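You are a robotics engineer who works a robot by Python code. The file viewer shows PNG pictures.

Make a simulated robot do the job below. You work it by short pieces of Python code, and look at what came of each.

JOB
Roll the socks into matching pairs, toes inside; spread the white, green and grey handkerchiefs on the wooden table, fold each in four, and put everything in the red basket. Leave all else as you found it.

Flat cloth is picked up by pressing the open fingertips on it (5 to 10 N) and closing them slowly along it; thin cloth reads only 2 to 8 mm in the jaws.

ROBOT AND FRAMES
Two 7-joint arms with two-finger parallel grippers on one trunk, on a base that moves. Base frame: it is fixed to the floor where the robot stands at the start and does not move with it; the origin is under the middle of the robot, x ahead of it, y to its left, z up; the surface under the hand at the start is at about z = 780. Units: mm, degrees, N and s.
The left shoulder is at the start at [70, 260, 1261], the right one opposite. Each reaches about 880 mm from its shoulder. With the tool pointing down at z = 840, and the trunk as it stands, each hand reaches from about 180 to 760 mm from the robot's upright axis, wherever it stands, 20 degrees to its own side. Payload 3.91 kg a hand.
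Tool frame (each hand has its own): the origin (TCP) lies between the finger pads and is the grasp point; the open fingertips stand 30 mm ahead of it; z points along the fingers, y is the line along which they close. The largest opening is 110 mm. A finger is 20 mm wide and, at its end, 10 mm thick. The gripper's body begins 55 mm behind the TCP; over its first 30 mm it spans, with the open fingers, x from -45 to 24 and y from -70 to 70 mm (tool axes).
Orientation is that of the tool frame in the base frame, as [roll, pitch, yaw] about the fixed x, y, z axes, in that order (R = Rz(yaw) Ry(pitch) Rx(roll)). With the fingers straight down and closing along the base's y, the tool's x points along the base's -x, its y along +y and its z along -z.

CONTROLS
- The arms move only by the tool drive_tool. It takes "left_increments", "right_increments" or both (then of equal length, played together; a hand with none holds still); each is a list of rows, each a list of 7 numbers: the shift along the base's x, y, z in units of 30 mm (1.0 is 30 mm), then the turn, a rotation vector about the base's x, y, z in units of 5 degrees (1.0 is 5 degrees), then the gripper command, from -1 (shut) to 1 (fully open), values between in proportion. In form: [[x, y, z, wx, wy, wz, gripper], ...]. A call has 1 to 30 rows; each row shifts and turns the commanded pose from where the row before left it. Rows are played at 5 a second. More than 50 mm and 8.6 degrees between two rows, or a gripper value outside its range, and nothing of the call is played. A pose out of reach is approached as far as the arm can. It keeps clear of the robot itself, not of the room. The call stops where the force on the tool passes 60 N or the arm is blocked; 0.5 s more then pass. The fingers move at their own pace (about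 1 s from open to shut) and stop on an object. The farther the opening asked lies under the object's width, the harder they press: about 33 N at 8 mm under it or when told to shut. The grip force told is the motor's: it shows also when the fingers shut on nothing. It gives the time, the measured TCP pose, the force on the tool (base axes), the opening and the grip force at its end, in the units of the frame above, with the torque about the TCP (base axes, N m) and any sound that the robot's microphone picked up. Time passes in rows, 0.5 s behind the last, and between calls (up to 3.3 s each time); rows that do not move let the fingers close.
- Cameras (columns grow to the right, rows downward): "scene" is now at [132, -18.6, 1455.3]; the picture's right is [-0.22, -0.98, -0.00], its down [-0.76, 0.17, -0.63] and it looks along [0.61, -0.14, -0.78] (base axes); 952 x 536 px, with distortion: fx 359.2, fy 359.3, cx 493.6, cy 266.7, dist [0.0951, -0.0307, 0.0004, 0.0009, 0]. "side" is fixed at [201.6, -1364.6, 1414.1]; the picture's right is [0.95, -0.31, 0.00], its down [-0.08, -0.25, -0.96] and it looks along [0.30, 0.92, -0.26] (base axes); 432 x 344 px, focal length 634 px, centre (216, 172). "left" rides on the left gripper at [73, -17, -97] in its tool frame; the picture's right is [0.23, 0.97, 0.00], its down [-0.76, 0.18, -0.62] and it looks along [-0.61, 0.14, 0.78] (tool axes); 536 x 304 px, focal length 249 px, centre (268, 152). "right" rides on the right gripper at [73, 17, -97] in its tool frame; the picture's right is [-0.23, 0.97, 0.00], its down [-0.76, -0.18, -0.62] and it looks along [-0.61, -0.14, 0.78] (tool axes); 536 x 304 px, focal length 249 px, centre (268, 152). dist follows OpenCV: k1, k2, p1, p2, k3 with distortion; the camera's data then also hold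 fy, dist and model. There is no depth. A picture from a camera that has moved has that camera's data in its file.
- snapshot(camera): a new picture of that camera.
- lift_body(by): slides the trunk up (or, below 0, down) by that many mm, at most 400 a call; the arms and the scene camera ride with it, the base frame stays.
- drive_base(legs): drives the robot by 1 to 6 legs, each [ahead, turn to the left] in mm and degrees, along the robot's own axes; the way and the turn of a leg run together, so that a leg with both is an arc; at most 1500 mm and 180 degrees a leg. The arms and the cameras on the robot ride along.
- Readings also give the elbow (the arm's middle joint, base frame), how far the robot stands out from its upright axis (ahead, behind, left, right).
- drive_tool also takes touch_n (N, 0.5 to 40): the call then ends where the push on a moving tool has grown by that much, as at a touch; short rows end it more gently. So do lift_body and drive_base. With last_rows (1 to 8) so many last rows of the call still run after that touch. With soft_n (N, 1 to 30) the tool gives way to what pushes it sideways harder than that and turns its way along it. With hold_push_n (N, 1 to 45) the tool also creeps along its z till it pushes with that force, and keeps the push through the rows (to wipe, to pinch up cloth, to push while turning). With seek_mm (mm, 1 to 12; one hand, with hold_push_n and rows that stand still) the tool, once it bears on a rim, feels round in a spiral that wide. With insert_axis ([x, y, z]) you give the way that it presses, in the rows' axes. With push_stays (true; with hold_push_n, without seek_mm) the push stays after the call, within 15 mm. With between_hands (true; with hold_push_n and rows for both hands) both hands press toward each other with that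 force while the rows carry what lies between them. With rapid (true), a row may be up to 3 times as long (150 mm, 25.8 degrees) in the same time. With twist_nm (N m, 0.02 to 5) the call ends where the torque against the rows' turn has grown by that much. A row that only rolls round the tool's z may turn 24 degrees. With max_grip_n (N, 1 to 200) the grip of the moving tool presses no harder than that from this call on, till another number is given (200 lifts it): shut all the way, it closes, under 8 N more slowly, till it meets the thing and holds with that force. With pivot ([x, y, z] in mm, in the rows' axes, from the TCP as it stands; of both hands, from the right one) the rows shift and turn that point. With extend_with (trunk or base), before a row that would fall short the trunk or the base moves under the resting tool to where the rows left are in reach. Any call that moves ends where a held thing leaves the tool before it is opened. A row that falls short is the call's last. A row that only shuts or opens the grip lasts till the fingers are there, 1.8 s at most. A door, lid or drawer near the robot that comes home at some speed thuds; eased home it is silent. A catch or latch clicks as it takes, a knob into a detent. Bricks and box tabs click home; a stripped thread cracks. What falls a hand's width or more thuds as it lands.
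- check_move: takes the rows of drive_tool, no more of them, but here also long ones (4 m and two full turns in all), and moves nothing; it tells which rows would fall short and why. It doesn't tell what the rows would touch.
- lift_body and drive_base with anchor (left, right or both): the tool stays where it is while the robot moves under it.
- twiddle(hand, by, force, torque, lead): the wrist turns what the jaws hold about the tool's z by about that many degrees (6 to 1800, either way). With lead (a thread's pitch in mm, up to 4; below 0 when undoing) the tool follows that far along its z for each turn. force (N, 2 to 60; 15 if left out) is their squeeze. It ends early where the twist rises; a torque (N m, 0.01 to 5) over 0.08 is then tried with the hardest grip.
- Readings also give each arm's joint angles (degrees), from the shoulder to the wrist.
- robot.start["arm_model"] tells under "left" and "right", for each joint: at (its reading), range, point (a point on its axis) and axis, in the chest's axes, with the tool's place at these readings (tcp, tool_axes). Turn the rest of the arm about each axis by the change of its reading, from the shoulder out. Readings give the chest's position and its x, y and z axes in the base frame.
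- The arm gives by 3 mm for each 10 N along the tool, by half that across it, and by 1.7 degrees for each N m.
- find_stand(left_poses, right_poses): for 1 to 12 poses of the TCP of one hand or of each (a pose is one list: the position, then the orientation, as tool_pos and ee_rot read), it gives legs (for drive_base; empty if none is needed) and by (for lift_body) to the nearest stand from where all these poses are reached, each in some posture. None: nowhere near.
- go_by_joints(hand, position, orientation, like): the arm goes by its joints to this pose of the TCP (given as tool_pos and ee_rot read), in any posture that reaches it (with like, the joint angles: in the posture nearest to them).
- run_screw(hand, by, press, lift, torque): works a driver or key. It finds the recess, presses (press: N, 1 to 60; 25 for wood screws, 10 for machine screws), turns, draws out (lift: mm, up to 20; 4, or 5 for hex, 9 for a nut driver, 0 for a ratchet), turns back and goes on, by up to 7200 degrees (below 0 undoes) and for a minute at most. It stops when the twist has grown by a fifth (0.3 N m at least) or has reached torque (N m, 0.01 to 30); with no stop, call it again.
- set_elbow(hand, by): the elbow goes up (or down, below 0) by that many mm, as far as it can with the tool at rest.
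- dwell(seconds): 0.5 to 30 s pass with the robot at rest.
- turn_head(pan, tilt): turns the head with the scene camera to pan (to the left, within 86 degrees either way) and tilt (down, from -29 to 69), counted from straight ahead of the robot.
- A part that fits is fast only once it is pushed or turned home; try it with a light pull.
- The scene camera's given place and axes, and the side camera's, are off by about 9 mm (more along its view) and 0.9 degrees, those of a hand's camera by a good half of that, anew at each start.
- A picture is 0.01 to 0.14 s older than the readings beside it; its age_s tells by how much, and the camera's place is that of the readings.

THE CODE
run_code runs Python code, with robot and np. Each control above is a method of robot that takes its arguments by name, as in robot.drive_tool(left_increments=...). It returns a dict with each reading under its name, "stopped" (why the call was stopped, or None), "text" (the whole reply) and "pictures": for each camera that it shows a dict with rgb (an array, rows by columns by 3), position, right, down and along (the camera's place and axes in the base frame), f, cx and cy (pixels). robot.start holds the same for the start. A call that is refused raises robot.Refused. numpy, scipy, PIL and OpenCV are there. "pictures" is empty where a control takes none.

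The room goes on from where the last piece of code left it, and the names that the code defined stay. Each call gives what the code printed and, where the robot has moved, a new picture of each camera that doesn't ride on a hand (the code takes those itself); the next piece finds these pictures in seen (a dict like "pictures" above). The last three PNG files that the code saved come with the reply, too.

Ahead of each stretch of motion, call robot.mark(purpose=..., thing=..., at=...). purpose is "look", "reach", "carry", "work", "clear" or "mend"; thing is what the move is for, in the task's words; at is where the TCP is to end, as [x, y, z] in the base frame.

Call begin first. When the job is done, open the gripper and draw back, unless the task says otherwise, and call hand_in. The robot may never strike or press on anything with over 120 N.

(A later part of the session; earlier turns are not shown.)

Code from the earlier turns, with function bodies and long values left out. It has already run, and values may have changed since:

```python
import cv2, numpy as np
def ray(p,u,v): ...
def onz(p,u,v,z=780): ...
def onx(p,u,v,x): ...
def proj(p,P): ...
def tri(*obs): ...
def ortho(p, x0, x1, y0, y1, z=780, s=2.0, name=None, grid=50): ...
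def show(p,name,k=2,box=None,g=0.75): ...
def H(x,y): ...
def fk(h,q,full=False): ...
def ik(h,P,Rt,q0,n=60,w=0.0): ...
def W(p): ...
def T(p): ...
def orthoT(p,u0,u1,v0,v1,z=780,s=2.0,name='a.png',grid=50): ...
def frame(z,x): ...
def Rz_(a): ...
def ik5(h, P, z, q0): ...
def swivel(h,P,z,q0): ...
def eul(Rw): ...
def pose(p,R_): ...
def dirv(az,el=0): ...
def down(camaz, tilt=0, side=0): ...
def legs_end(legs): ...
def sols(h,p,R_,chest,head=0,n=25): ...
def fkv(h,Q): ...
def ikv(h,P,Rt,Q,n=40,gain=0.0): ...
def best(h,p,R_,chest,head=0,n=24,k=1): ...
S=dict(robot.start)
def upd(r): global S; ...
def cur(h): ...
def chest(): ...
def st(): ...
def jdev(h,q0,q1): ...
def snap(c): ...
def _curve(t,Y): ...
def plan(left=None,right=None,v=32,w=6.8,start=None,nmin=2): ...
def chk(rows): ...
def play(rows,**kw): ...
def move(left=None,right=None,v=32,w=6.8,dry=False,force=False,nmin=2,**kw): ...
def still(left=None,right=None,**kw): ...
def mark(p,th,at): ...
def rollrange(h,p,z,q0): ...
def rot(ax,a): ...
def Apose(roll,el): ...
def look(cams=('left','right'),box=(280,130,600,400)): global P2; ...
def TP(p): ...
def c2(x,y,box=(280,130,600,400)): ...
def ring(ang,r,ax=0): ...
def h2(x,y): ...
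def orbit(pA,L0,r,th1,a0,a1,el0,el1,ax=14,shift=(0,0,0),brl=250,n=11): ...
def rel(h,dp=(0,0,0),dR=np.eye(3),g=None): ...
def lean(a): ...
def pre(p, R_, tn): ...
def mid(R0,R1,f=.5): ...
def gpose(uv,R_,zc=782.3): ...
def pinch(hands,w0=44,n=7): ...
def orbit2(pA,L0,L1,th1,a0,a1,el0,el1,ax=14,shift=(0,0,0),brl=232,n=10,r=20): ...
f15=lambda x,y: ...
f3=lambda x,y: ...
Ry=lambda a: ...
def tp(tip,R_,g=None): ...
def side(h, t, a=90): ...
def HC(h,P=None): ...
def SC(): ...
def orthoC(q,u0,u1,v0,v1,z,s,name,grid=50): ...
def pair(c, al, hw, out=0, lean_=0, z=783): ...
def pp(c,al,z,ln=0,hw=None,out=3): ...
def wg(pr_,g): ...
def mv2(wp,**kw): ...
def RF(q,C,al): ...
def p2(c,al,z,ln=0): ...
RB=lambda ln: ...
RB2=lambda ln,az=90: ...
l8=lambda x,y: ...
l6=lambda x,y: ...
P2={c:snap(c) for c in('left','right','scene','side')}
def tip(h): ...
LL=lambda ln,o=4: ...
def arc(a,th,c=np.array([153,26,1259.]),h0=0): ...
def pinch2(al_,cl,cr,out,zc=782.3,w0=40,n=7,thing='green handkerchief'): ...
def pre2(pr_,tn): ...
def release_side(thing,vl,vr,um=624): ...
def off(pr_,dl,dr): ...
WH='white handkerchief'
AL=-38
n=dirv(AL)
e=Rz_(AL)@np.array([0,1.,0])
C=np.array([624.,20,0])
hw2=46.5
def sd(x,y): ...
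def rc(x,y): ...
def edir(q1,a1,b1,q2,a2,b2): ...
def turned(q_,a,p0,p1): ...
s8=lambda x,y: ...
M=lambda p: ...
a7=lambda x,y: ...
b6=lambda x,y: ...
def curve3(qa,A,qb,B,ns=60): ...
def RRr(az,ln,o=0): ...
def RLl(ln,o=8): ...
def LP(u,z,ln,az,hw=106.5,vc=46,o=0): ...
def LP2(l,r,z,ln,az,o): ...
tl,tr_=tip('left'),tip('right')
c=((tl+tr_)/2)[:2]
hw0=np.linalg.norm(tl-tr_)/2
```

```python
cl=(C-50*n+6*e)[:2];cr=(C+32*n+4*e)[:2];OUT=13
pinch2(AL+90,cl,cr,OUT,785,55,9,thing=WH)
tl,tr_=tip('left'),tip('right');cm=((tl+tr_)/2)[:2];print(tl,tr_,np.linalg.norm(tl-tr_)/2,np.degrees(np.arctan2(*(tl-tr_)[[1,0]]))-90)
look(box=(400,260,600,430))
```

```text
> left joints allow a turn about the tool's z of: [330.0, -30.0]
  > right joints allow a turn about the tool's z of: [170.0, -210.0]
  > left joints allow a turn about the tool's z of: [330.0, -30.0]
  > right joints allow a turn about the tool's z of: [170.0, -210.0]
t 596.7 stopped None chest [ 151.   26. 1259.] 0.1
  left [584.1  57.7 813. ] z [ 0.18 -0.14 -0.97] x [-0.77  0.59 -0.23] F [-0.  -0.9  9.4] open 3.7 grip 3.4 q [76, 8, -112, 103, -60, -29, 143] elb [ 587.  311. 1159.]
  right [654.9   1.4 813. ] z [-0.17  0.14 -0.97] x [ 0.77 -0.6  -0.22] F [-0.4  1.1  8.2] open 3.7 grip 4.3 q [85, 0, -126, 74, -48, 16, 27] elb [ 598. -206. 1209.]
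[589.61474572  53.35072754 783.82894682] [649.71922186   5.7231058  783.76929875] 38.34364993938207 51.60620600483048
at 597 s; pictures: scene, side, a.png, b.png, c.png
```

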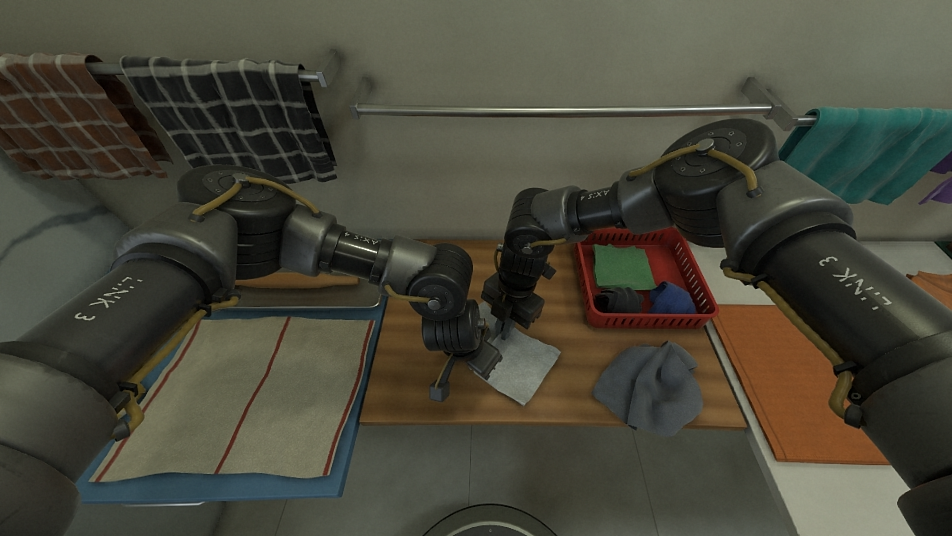

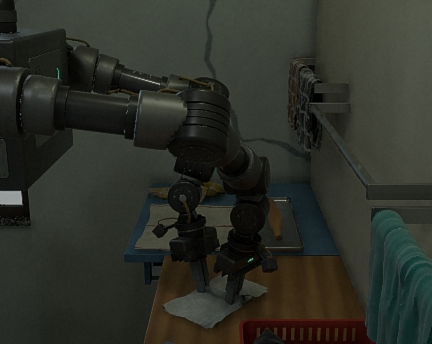

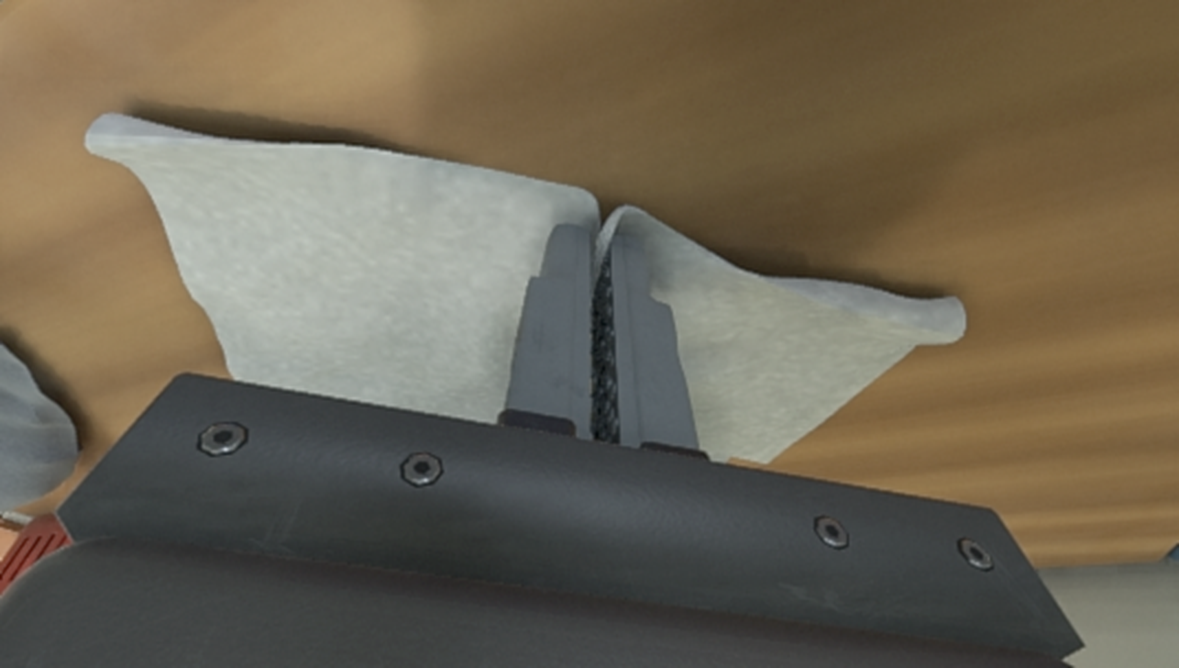

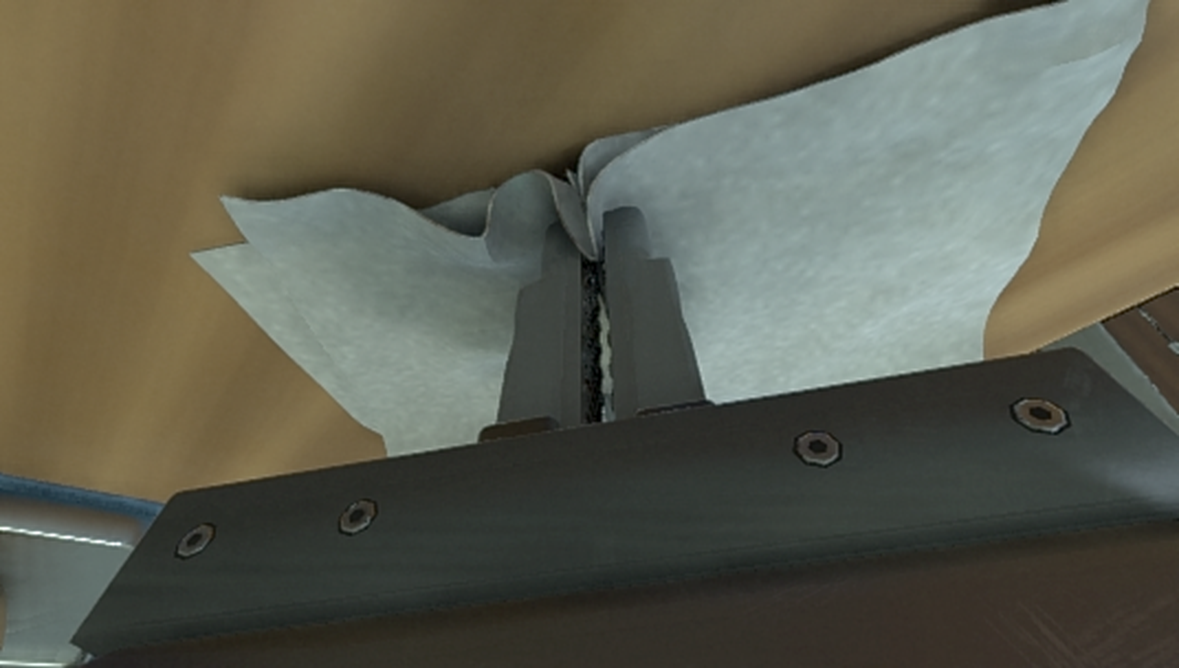

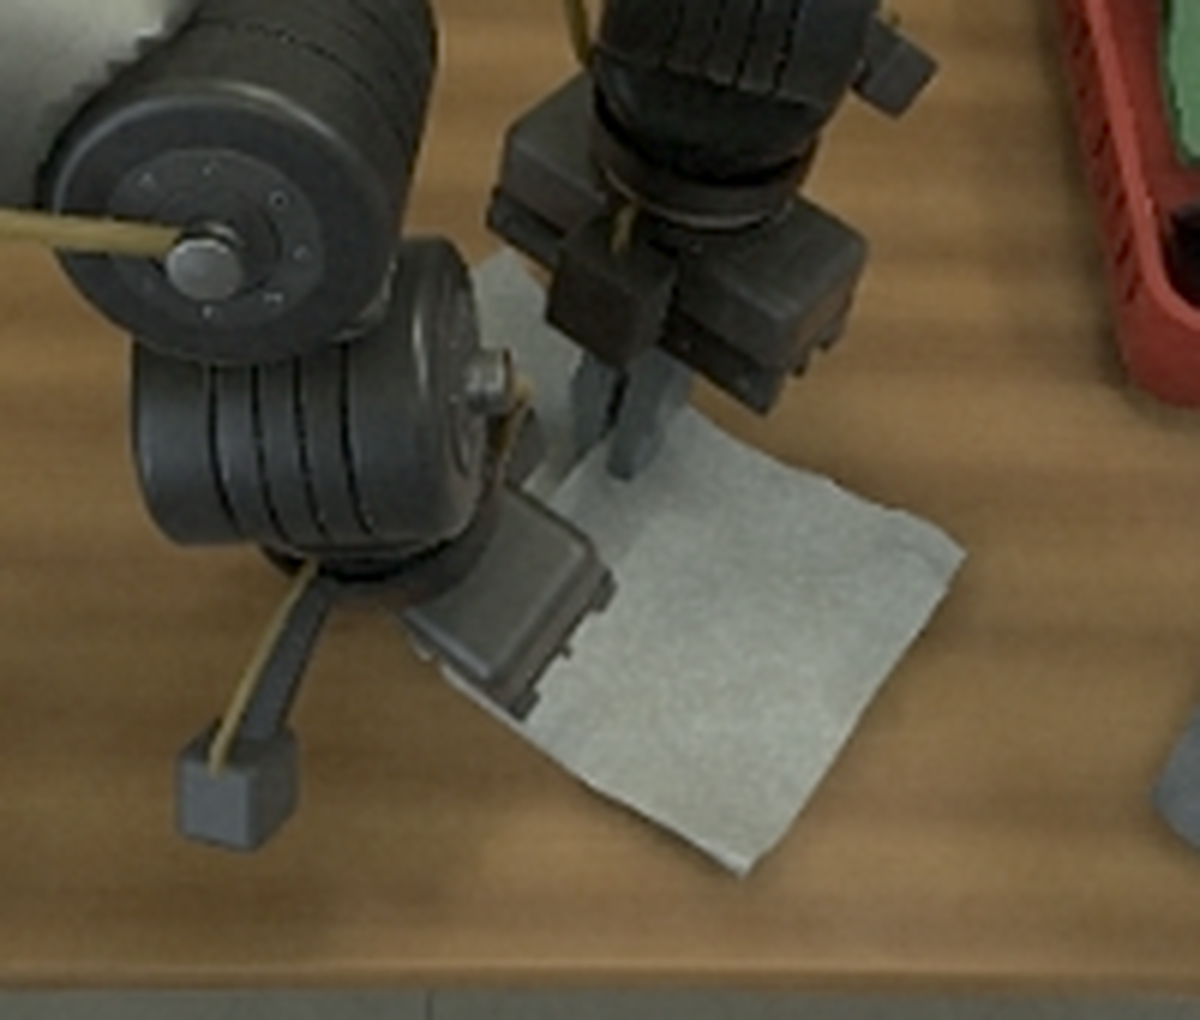

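```python
def p2(c,al,z,ln=0):return pair(c,al,hw2,OUT,ln,z)
hw2=39.5
mark('work',WH,(680,8,985))
mv2([p2(cm,AL+89.6,818),p2(cm+[8,-2],AL+88,886,2),p2((680,8),36,955,9)],v=24)
st();look(box=(400,220,600,400))
```

```text
> left joints allow a turn about the tool's z of: [320.0, -40.0]
  > right joints allow a turn about the tool's z of: [140.0, -230.0]
t 599.0 stopped None chest [ 153.   26. 1259.] 0.1
  left [650.   42.2 980.7] z [ 0.25 -0.09 -0.97] x [-0.54  0.81 -0.21] F [ 1.7 -3.   0.3] open 2.5 grip 32.7 q [100, 4, -108, 105, -68, -10, 135] elb [ 597.  286. 1313.]
  right [703.4 -33.2 979.2] z [-0.02  0.27 -0.96] x [ 0.6  -0.77 -0.22] F [-2.5  2.2 -0.6] open 2.5 grip 33.3 q [101, 14, -114, 90, -53, 15, 42] elb [ 593. -299. 1315.]
at 599 s; pictures: scene, side, a.png, b.png, c.png
```

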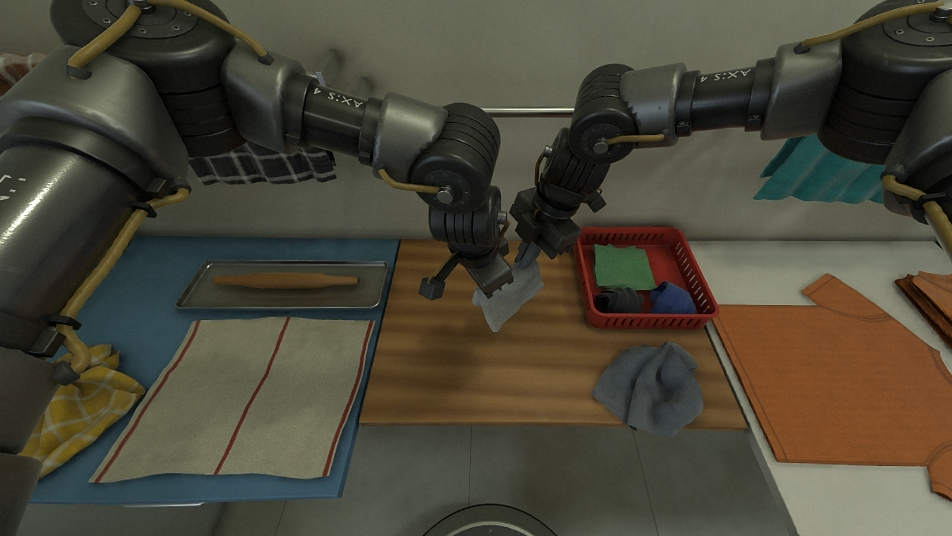

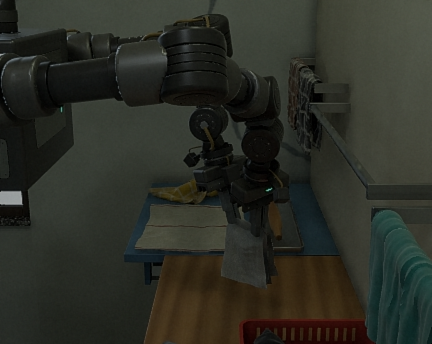

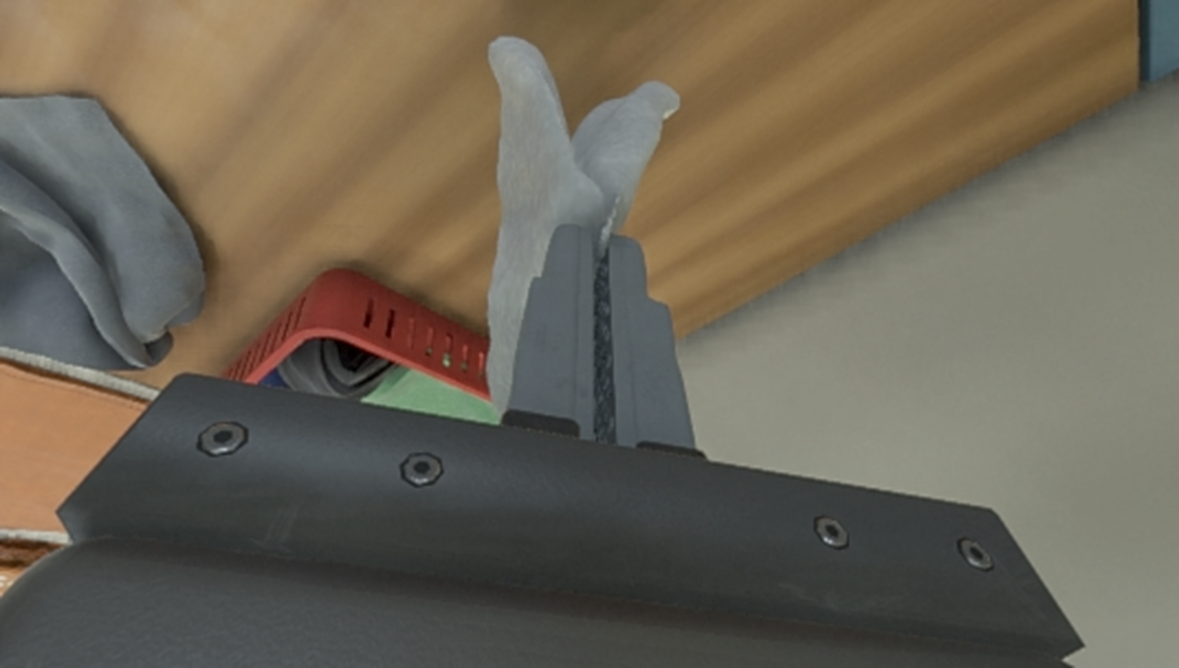

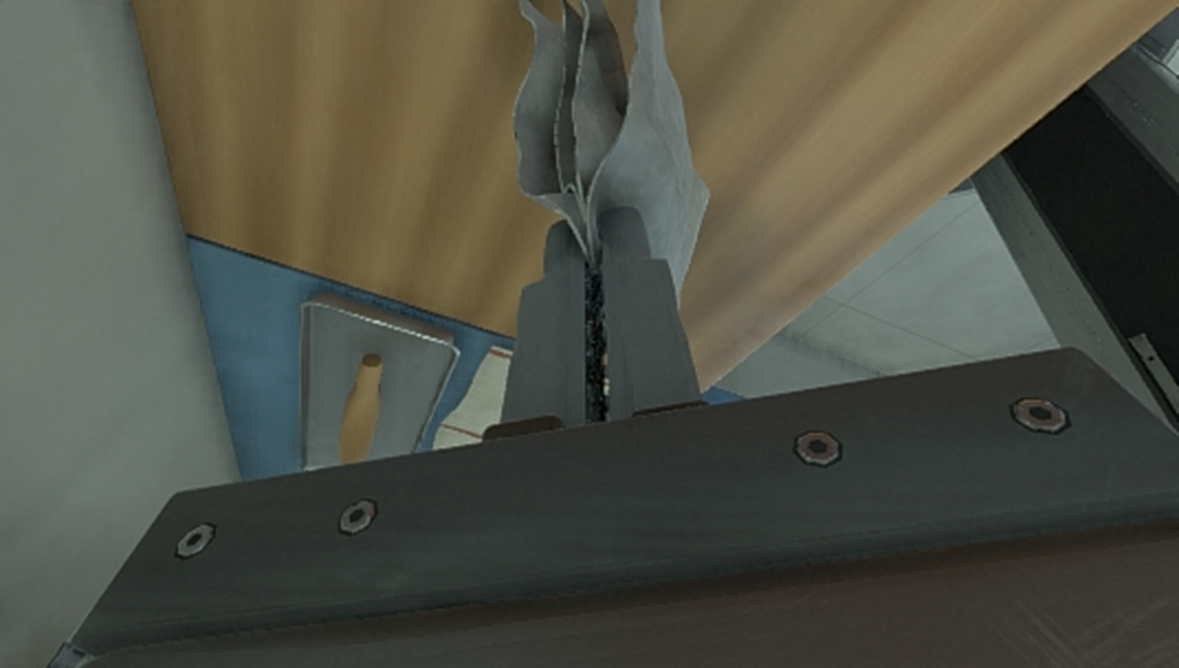

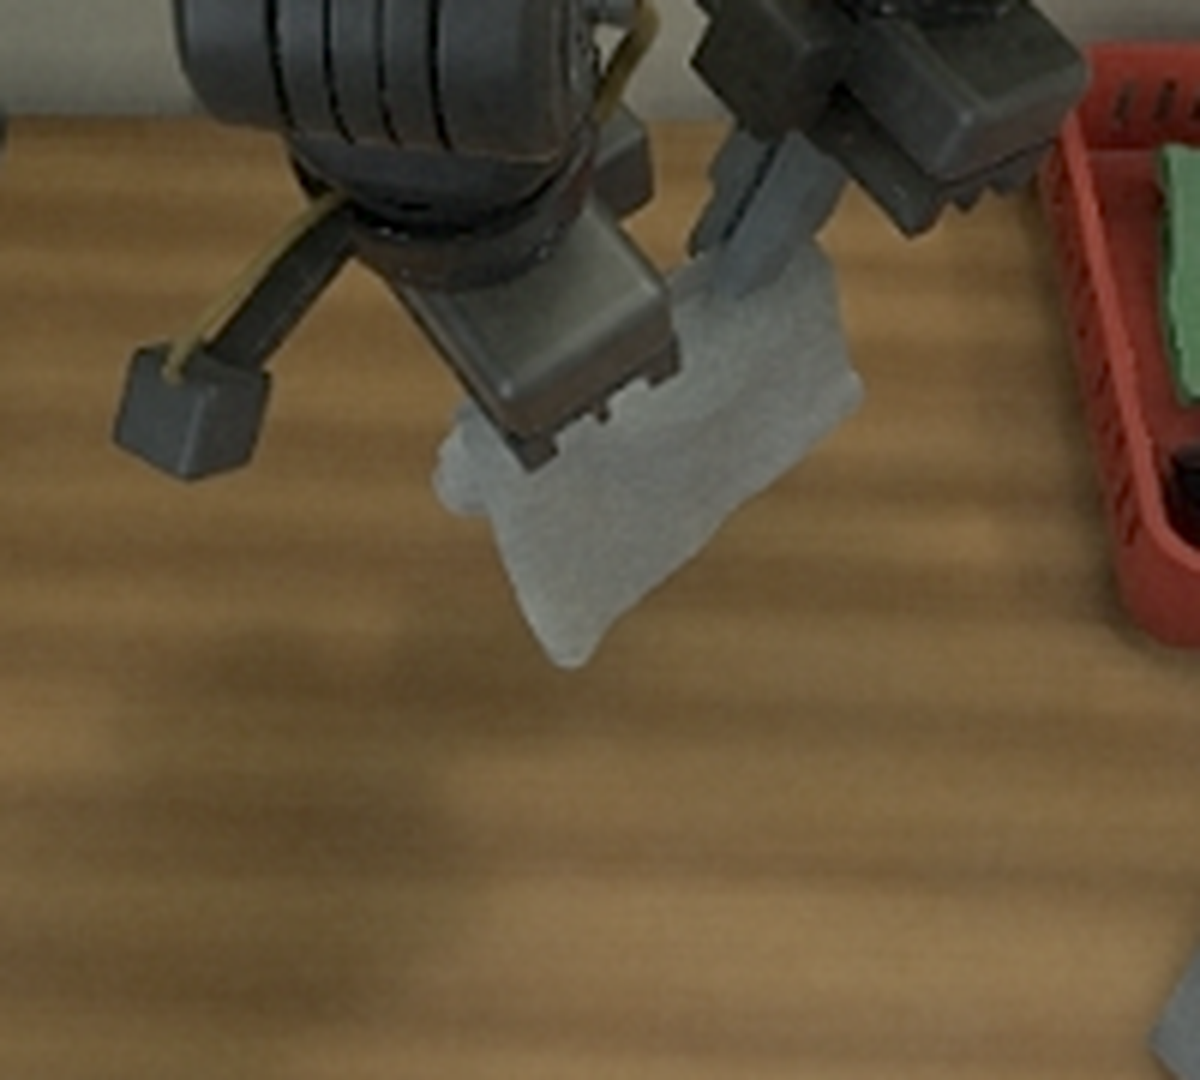

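```python
hw2=38.5;TN=-22.5;chs=chest()[0];VB=-272
mark('carry',WH,(850,VB+44,965))
mv2([pre2(p2((695,-232),0,990,16),TN)],v=26)
upd(robot.drive_base(legs=[[0,TN]]));st()
mv2([p2((790,-258),0,978,26),p2((868,VB),0,940,33)],v=24)
st();look(box=(420,170,640,350))
```

```text
> left joints allow a turn about the tool's z of: [300.0, -70.0]
  > right joints allow a turn about the tool's z of: [130.0, -240.0]
t 602.4 stopped None chest [ 152.   25. 1259.] -22.5
  left [ 686.3 -187.4 1016.7] z [ 0.27 -0.23 -0.94] x [ 0.07  0.97 -0.21] F [-0.6 -1.7  0.2] open 2.5 grip 32.7 q [103, 4, -109, 92, -65, -7, 109] elb [ 659.   93. 1335.]
  right [ 686.4 -278.7 1017.8] z [ 0.27  0.22 -0.94] x [ 0.06 -0.97 -0.22] F [-0.1  1.1 -0.3] open 2.5 grip 33.2 q [103, 18, -112, 87, -51, 10, 49] elb [ 421. -460. 1329.]
  > left joints allow a turn about the tool's z of: [270.0, -250.0]
  > right joints allow a turn about the tool's z of: [300.0, -220.0]
t 604.5 stopped None chest [ 153.   26. 1260.] -22.5
  left [ 852.  -226.   964.4] z [ 0.53 -0.23 -0.82] x [ 0.12  0.97 -0.19] F [-0.6 -0.5  0. ] open 2.5 grip 33.4 q [93, -5, -121, 54, -50, -11, 82] elb [ 641.   42. 1266.]
  right [ 852.1 -315.8  964.5] z [ 0.53  0.23 -0.82] x [ 0.13 -0.97 -0.19] F [-0.6 -0.1  0.3] open 2.5 grip 33.2 q [89, 2, -117, 39, -34, 19, 27] elb [ 474. -371. 1237.]
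at 605 s; pictures: scene, side, a.png, b.png, c.png
```

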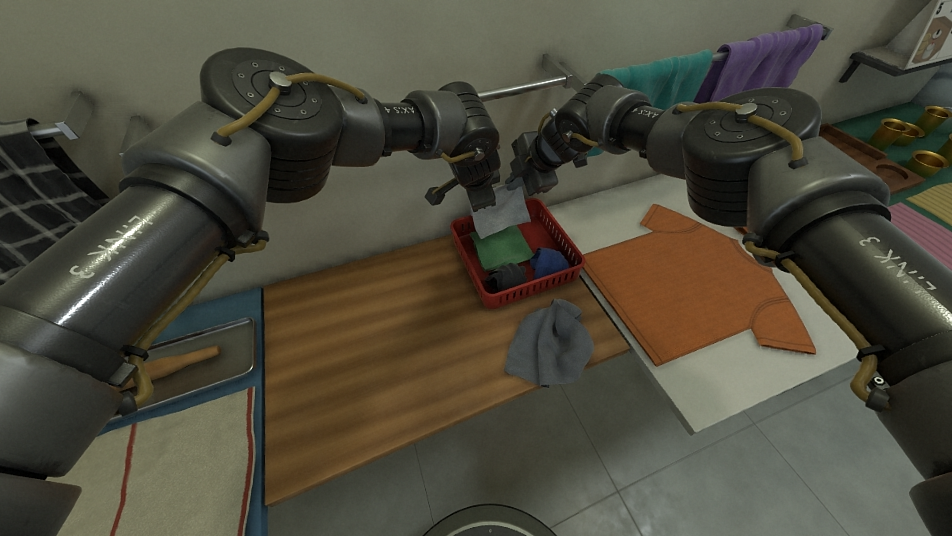

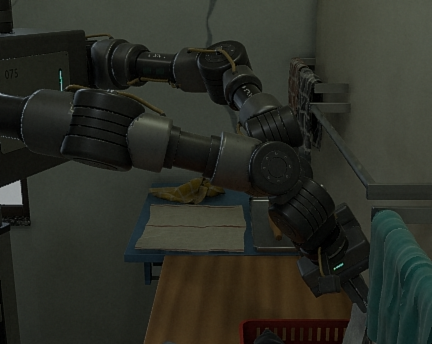

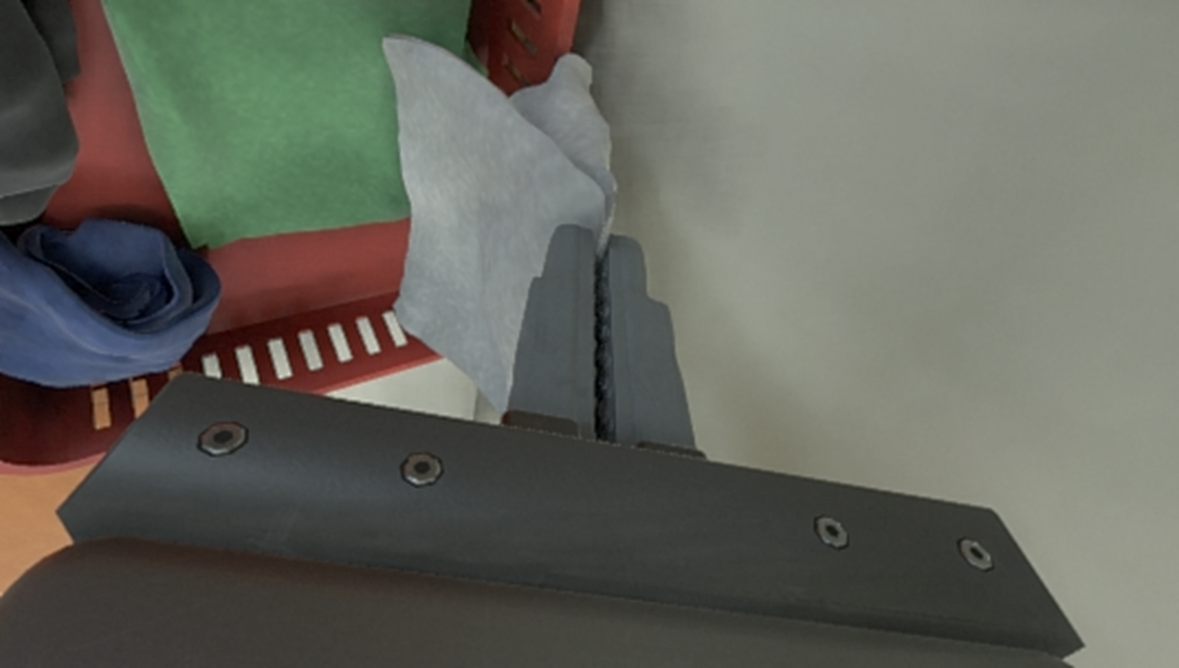

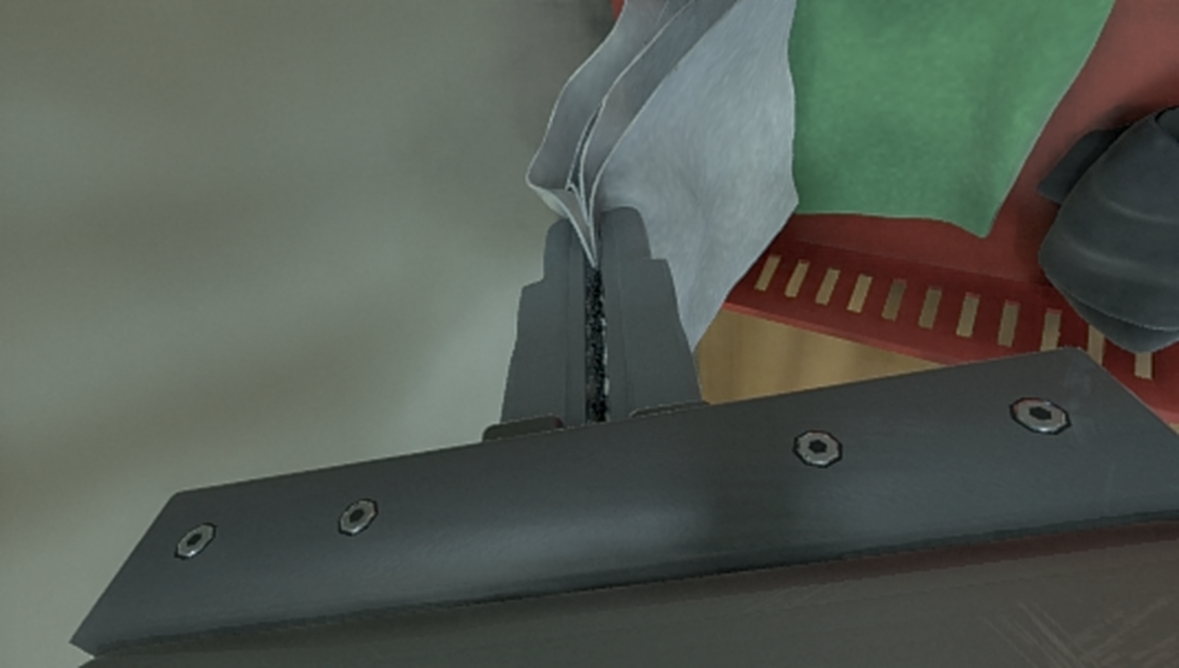

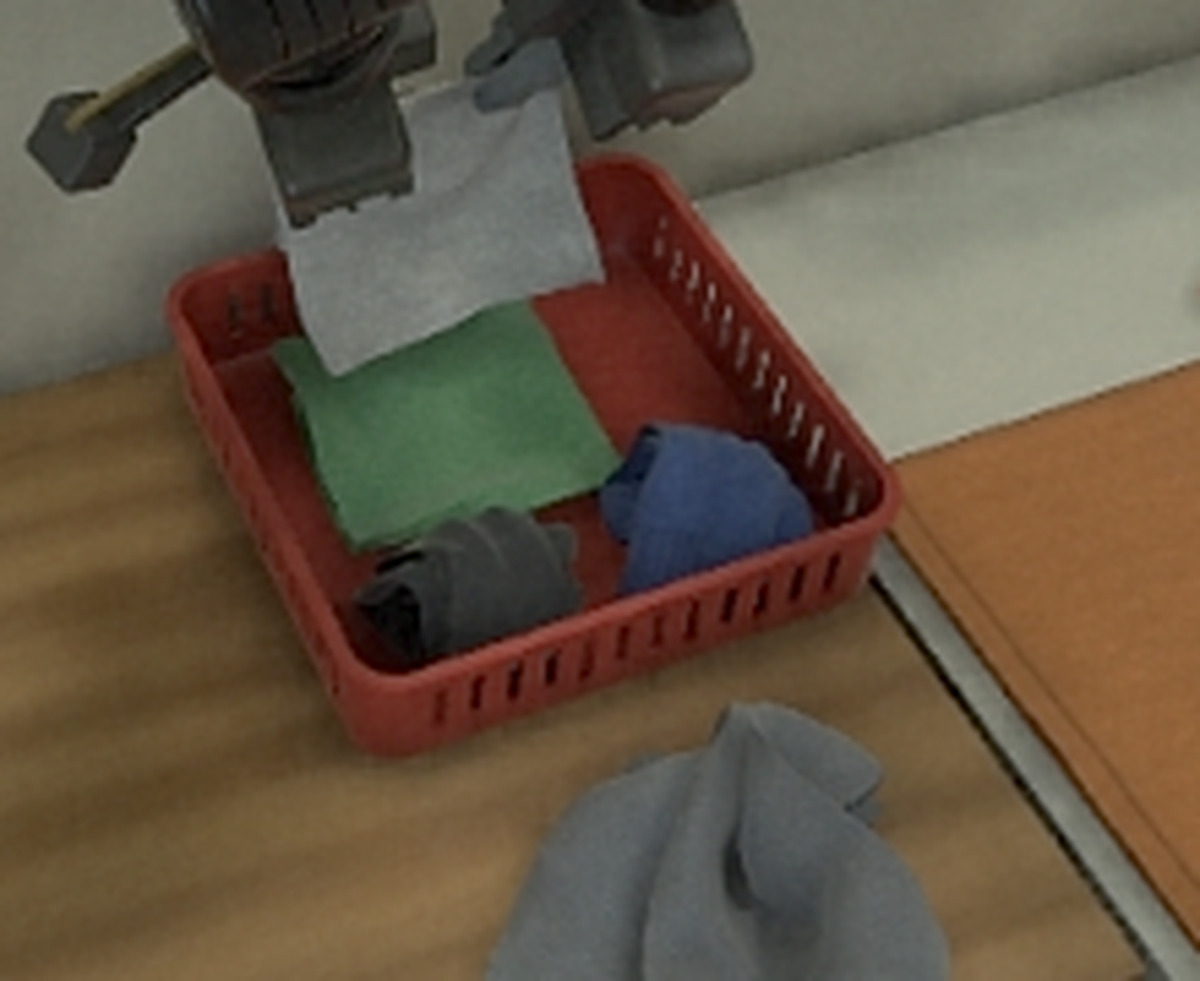

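```python
ql=HC('left');qr=HC('right');sc=SC();bx=(420,170,640,350)
print('near L',tri((ql,*h2(386,38)),(qr,*h2(797,203))),tri((ql,*h2(386,38)),(sc,*c2(338,375,bx))))
print('near R',tri((ql,*h2(395,310)),(sc,*c2(605,282,bx))))
print('green NL',tri((qr,*h2(986,236)),(sc,*c2(355,548,bx))),'green NR',tri((ql,*h2(190,246)),(sc,*c2(625,470,bx))))
o,r=ray(ql,*h2(585,60));print([((o+r*t).round().tolist(),round(np.linalg.norm(o+r*t-tip('left')))) for t in(170,190,210,230)])
show(P2['side'],'a.png',10,(300,270,400,344))
```

```text
near L (array([ 848.94264283, -230.72323201,  825.08777012]), [1.2, 1.2]) (array([ 852.0214165 , -233.44918485,  815.6522341 ]), [2.0, 2.0])
near R (array([ 840.6262602 , -357.28161287,  838.11164246]), [2.3, 2.3])
green NL (array([ 771.1736876 , -206.96599647,  797.16404285]), [1.1, 1.1]) green NR (array([ 767.05258272, -334.48790753,  795.01485102]), [0.2, 0.2])
[([884.0, -203.0, 895.0], 56), ([895.0, -211.0, 880.0], 69), ([905.0, -220.0, 865.0], 84), ([916.0, -228.0, 851.0], 101)]
at 605 s; pictures: a.png
```

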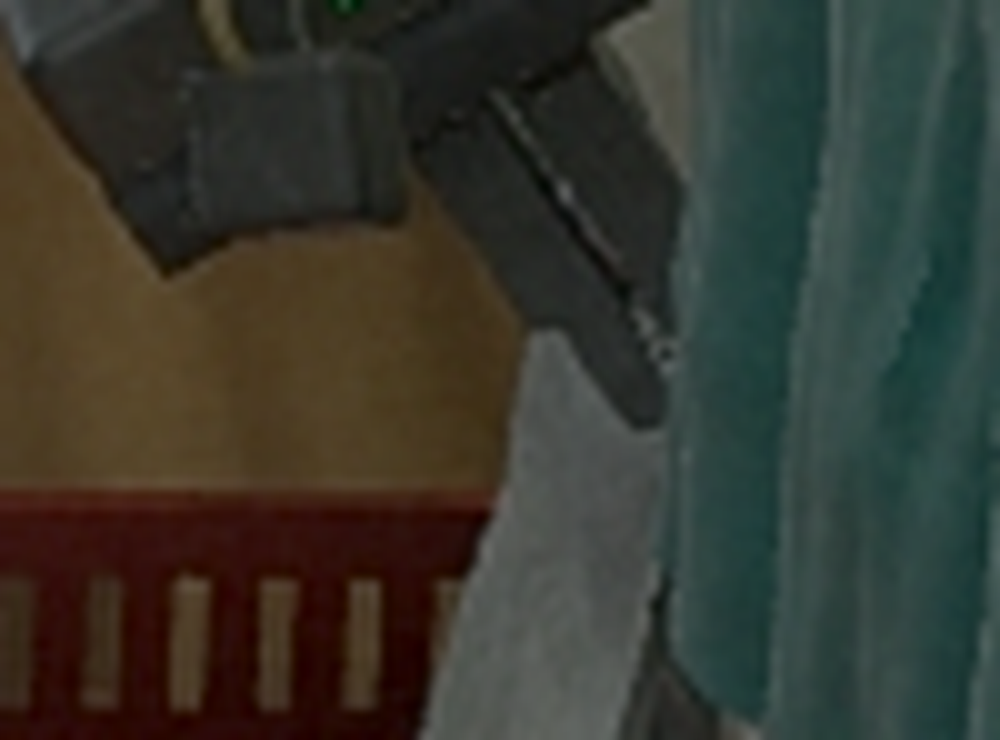

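```python
VB=-265
mark('carry',WH,(785,VB+44,843))
mv2([p2((876,VB-4),0,927,36),p2((890,VB),0,918,39),p2((890,VB),0,904,39),p2((874,VB),0,894,37),p2((846,VB),0,876,31)],v=12)
st();look(box=(420,170,640,350))
```

```text
> left joints allow a turn about the tool's z of: [270.0, -240.0]
  > right joints allow a turn about the tool's z of: [290.0, -220.0]
t 606.7 stopped None chest [ 153.   26. 1260.] -22.5
  left [ 831.2 -220.2  901.1] z [ 0.5  -0.23 -0.84] x [ 0.12  0.97 -0.2 ] F [-0.7 -1.2  0.1] open 2.5 grip 32.7 q [87, -5, -120, 54, -47, -14, 81] elb [ 640.   44. 1225.]
  right [ 830.7 -310.9  900.9] z [ 0.5   0.22 -0.84] x [ 0.11 -0.97 -0.19] F [-0.3  0.5 -0.1] open 2.5 grip 33.1 q [83, 2, -116, 40, -33, 15, 26] elb [ 469. -373. 1201.]
at 607 s; pictures: scene, side, a.png, b.png, c.png
```

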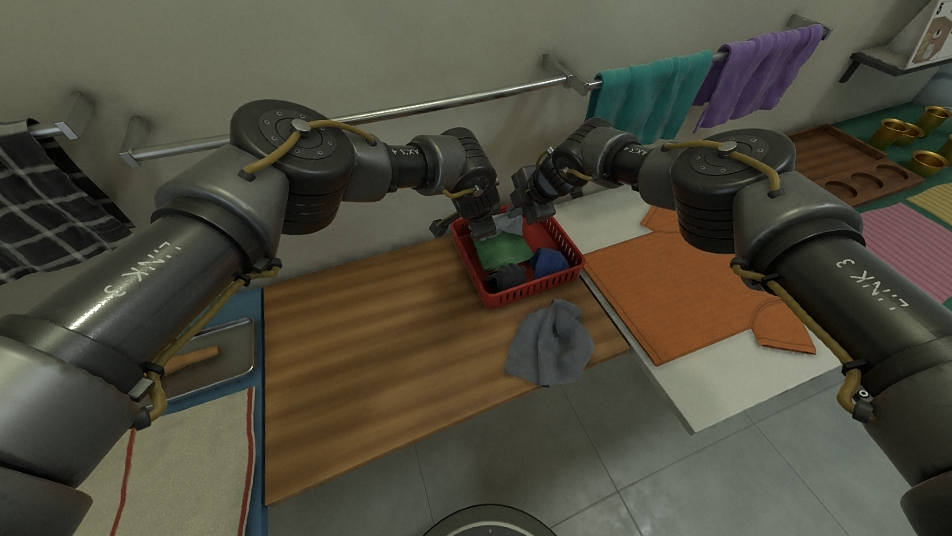

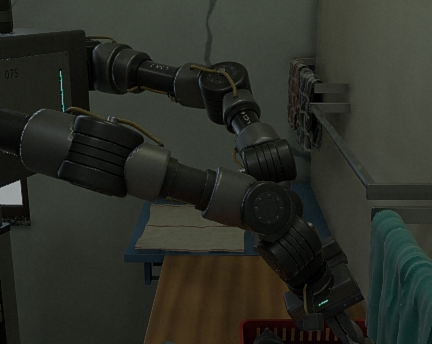

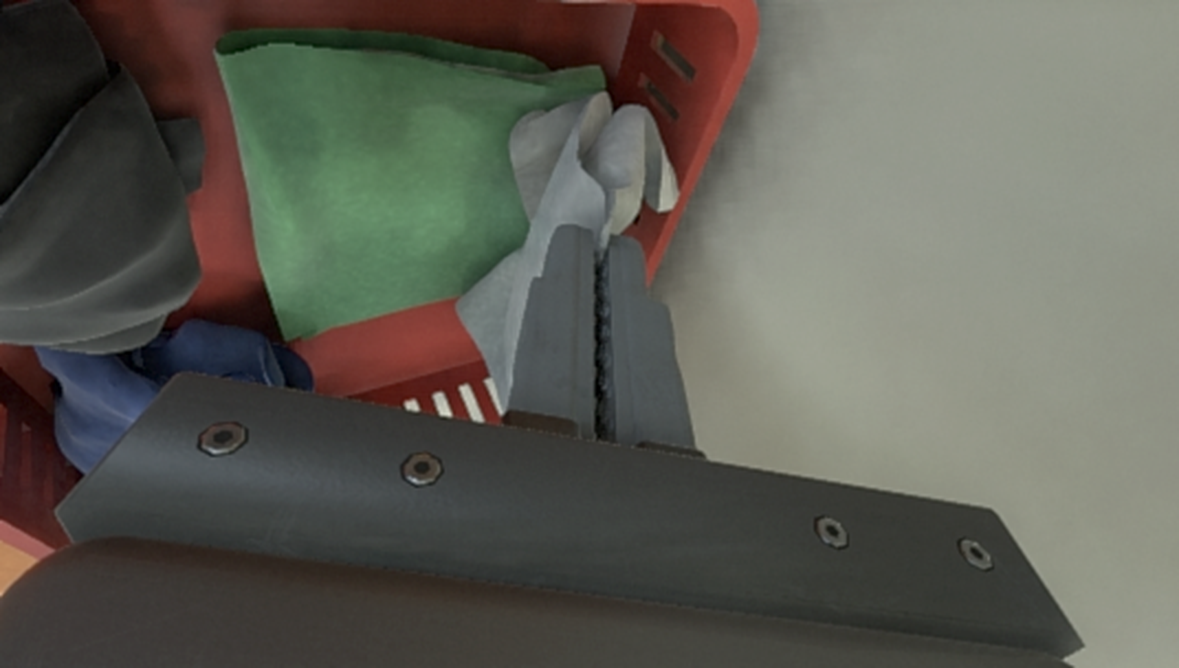

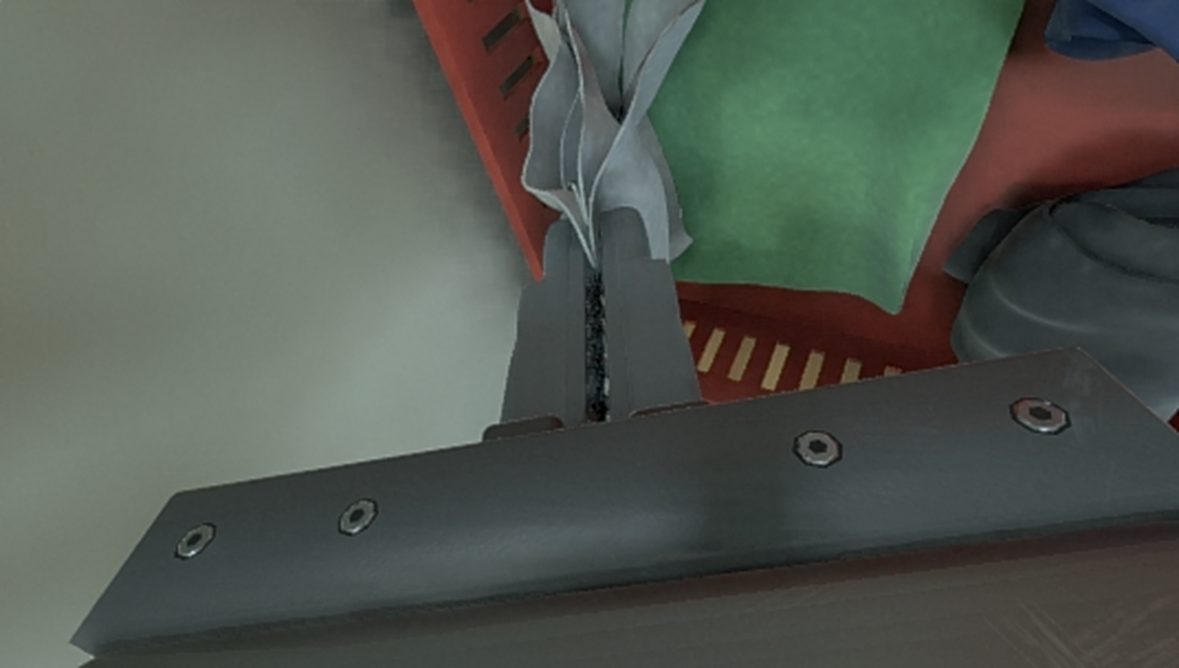

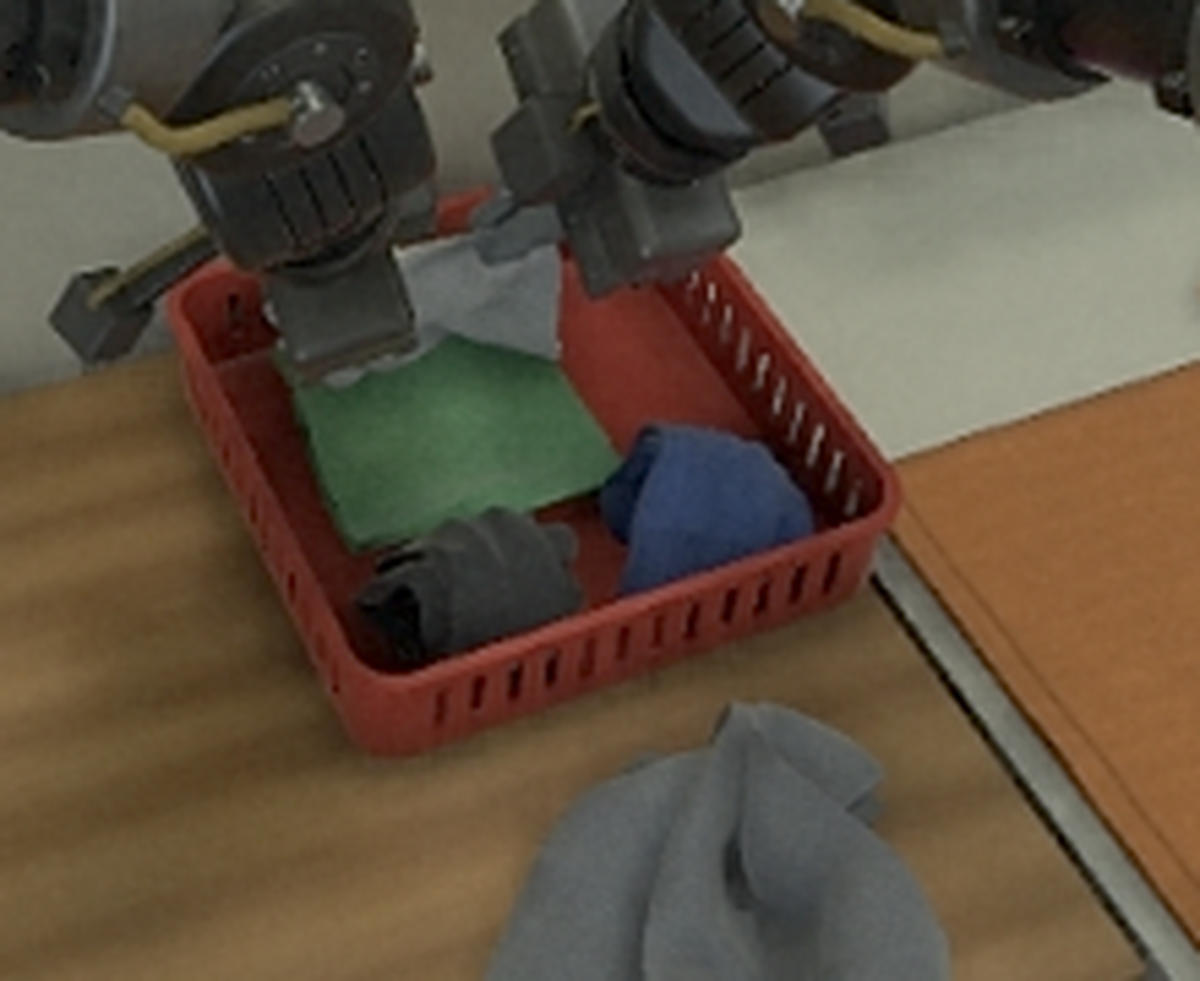

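```python
ql=HC('left');qr=HC('right');sc=SC()
print('corner',tri((ql,*h2(512,150)),(qr,*h2(692,243))),onz(ql,*h2(512,150),802).round(),onz(ql,*h2(520,118),802).round(),onz(ql,*h2(600,95),806).round())
print('near R',tri((ql,*h2(458,303)),(sc,*c2(558,360,bx))))
print('dark cuff',tri((ql,*h2(203,150)),(qr,*h2(965,240))),'blue far',tri((ql,*h2(312,385)),(sc,*c2(640,430,bx))),'blue left',tri((qr,*h2(1048,45)),(sc,*c2(603,495,bx))))
for z in(800,820,835):print(z,onz(ql,*h2(203,285),z).round(),onz(qr,*h2(952,335),z).round())
show(P2['left'],'a.png',10,(195,25,315,165));show(P2['right'],'b.png',9,(225,0,335,130))
```

```text
corner (array([ 852.13015224, -239.44879529,  810.32188626]), [0.2, 0.2]) [ 857. -246.  802.] [ 858. -233.  802.] [ 886. -224.  806.]
near R (array([ 841.89132953, -337.13650922,  792.87577572]), [1.2, 1.2])
dark cuff (array([ 760.17052312, -243.73153099,  789.97746871]), [2.0, 2.0]) blue far (array([ 771.10712181, -341.75785468,  814.88386036]), [0.7, 0.7]) blue left (array([ 757.08190653, -316.68926565,  797.88679404]), [1.7, 1.7])
800 [ 749. -289.  800.] [ 751. -204.  800.]
820 [ 752. -268.  820.] [ 754. -228.  820.]
835 [ 755. -253.  835.] [ 757. -246.  835.]
at 607 s; pictures: a.png, b.png
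```

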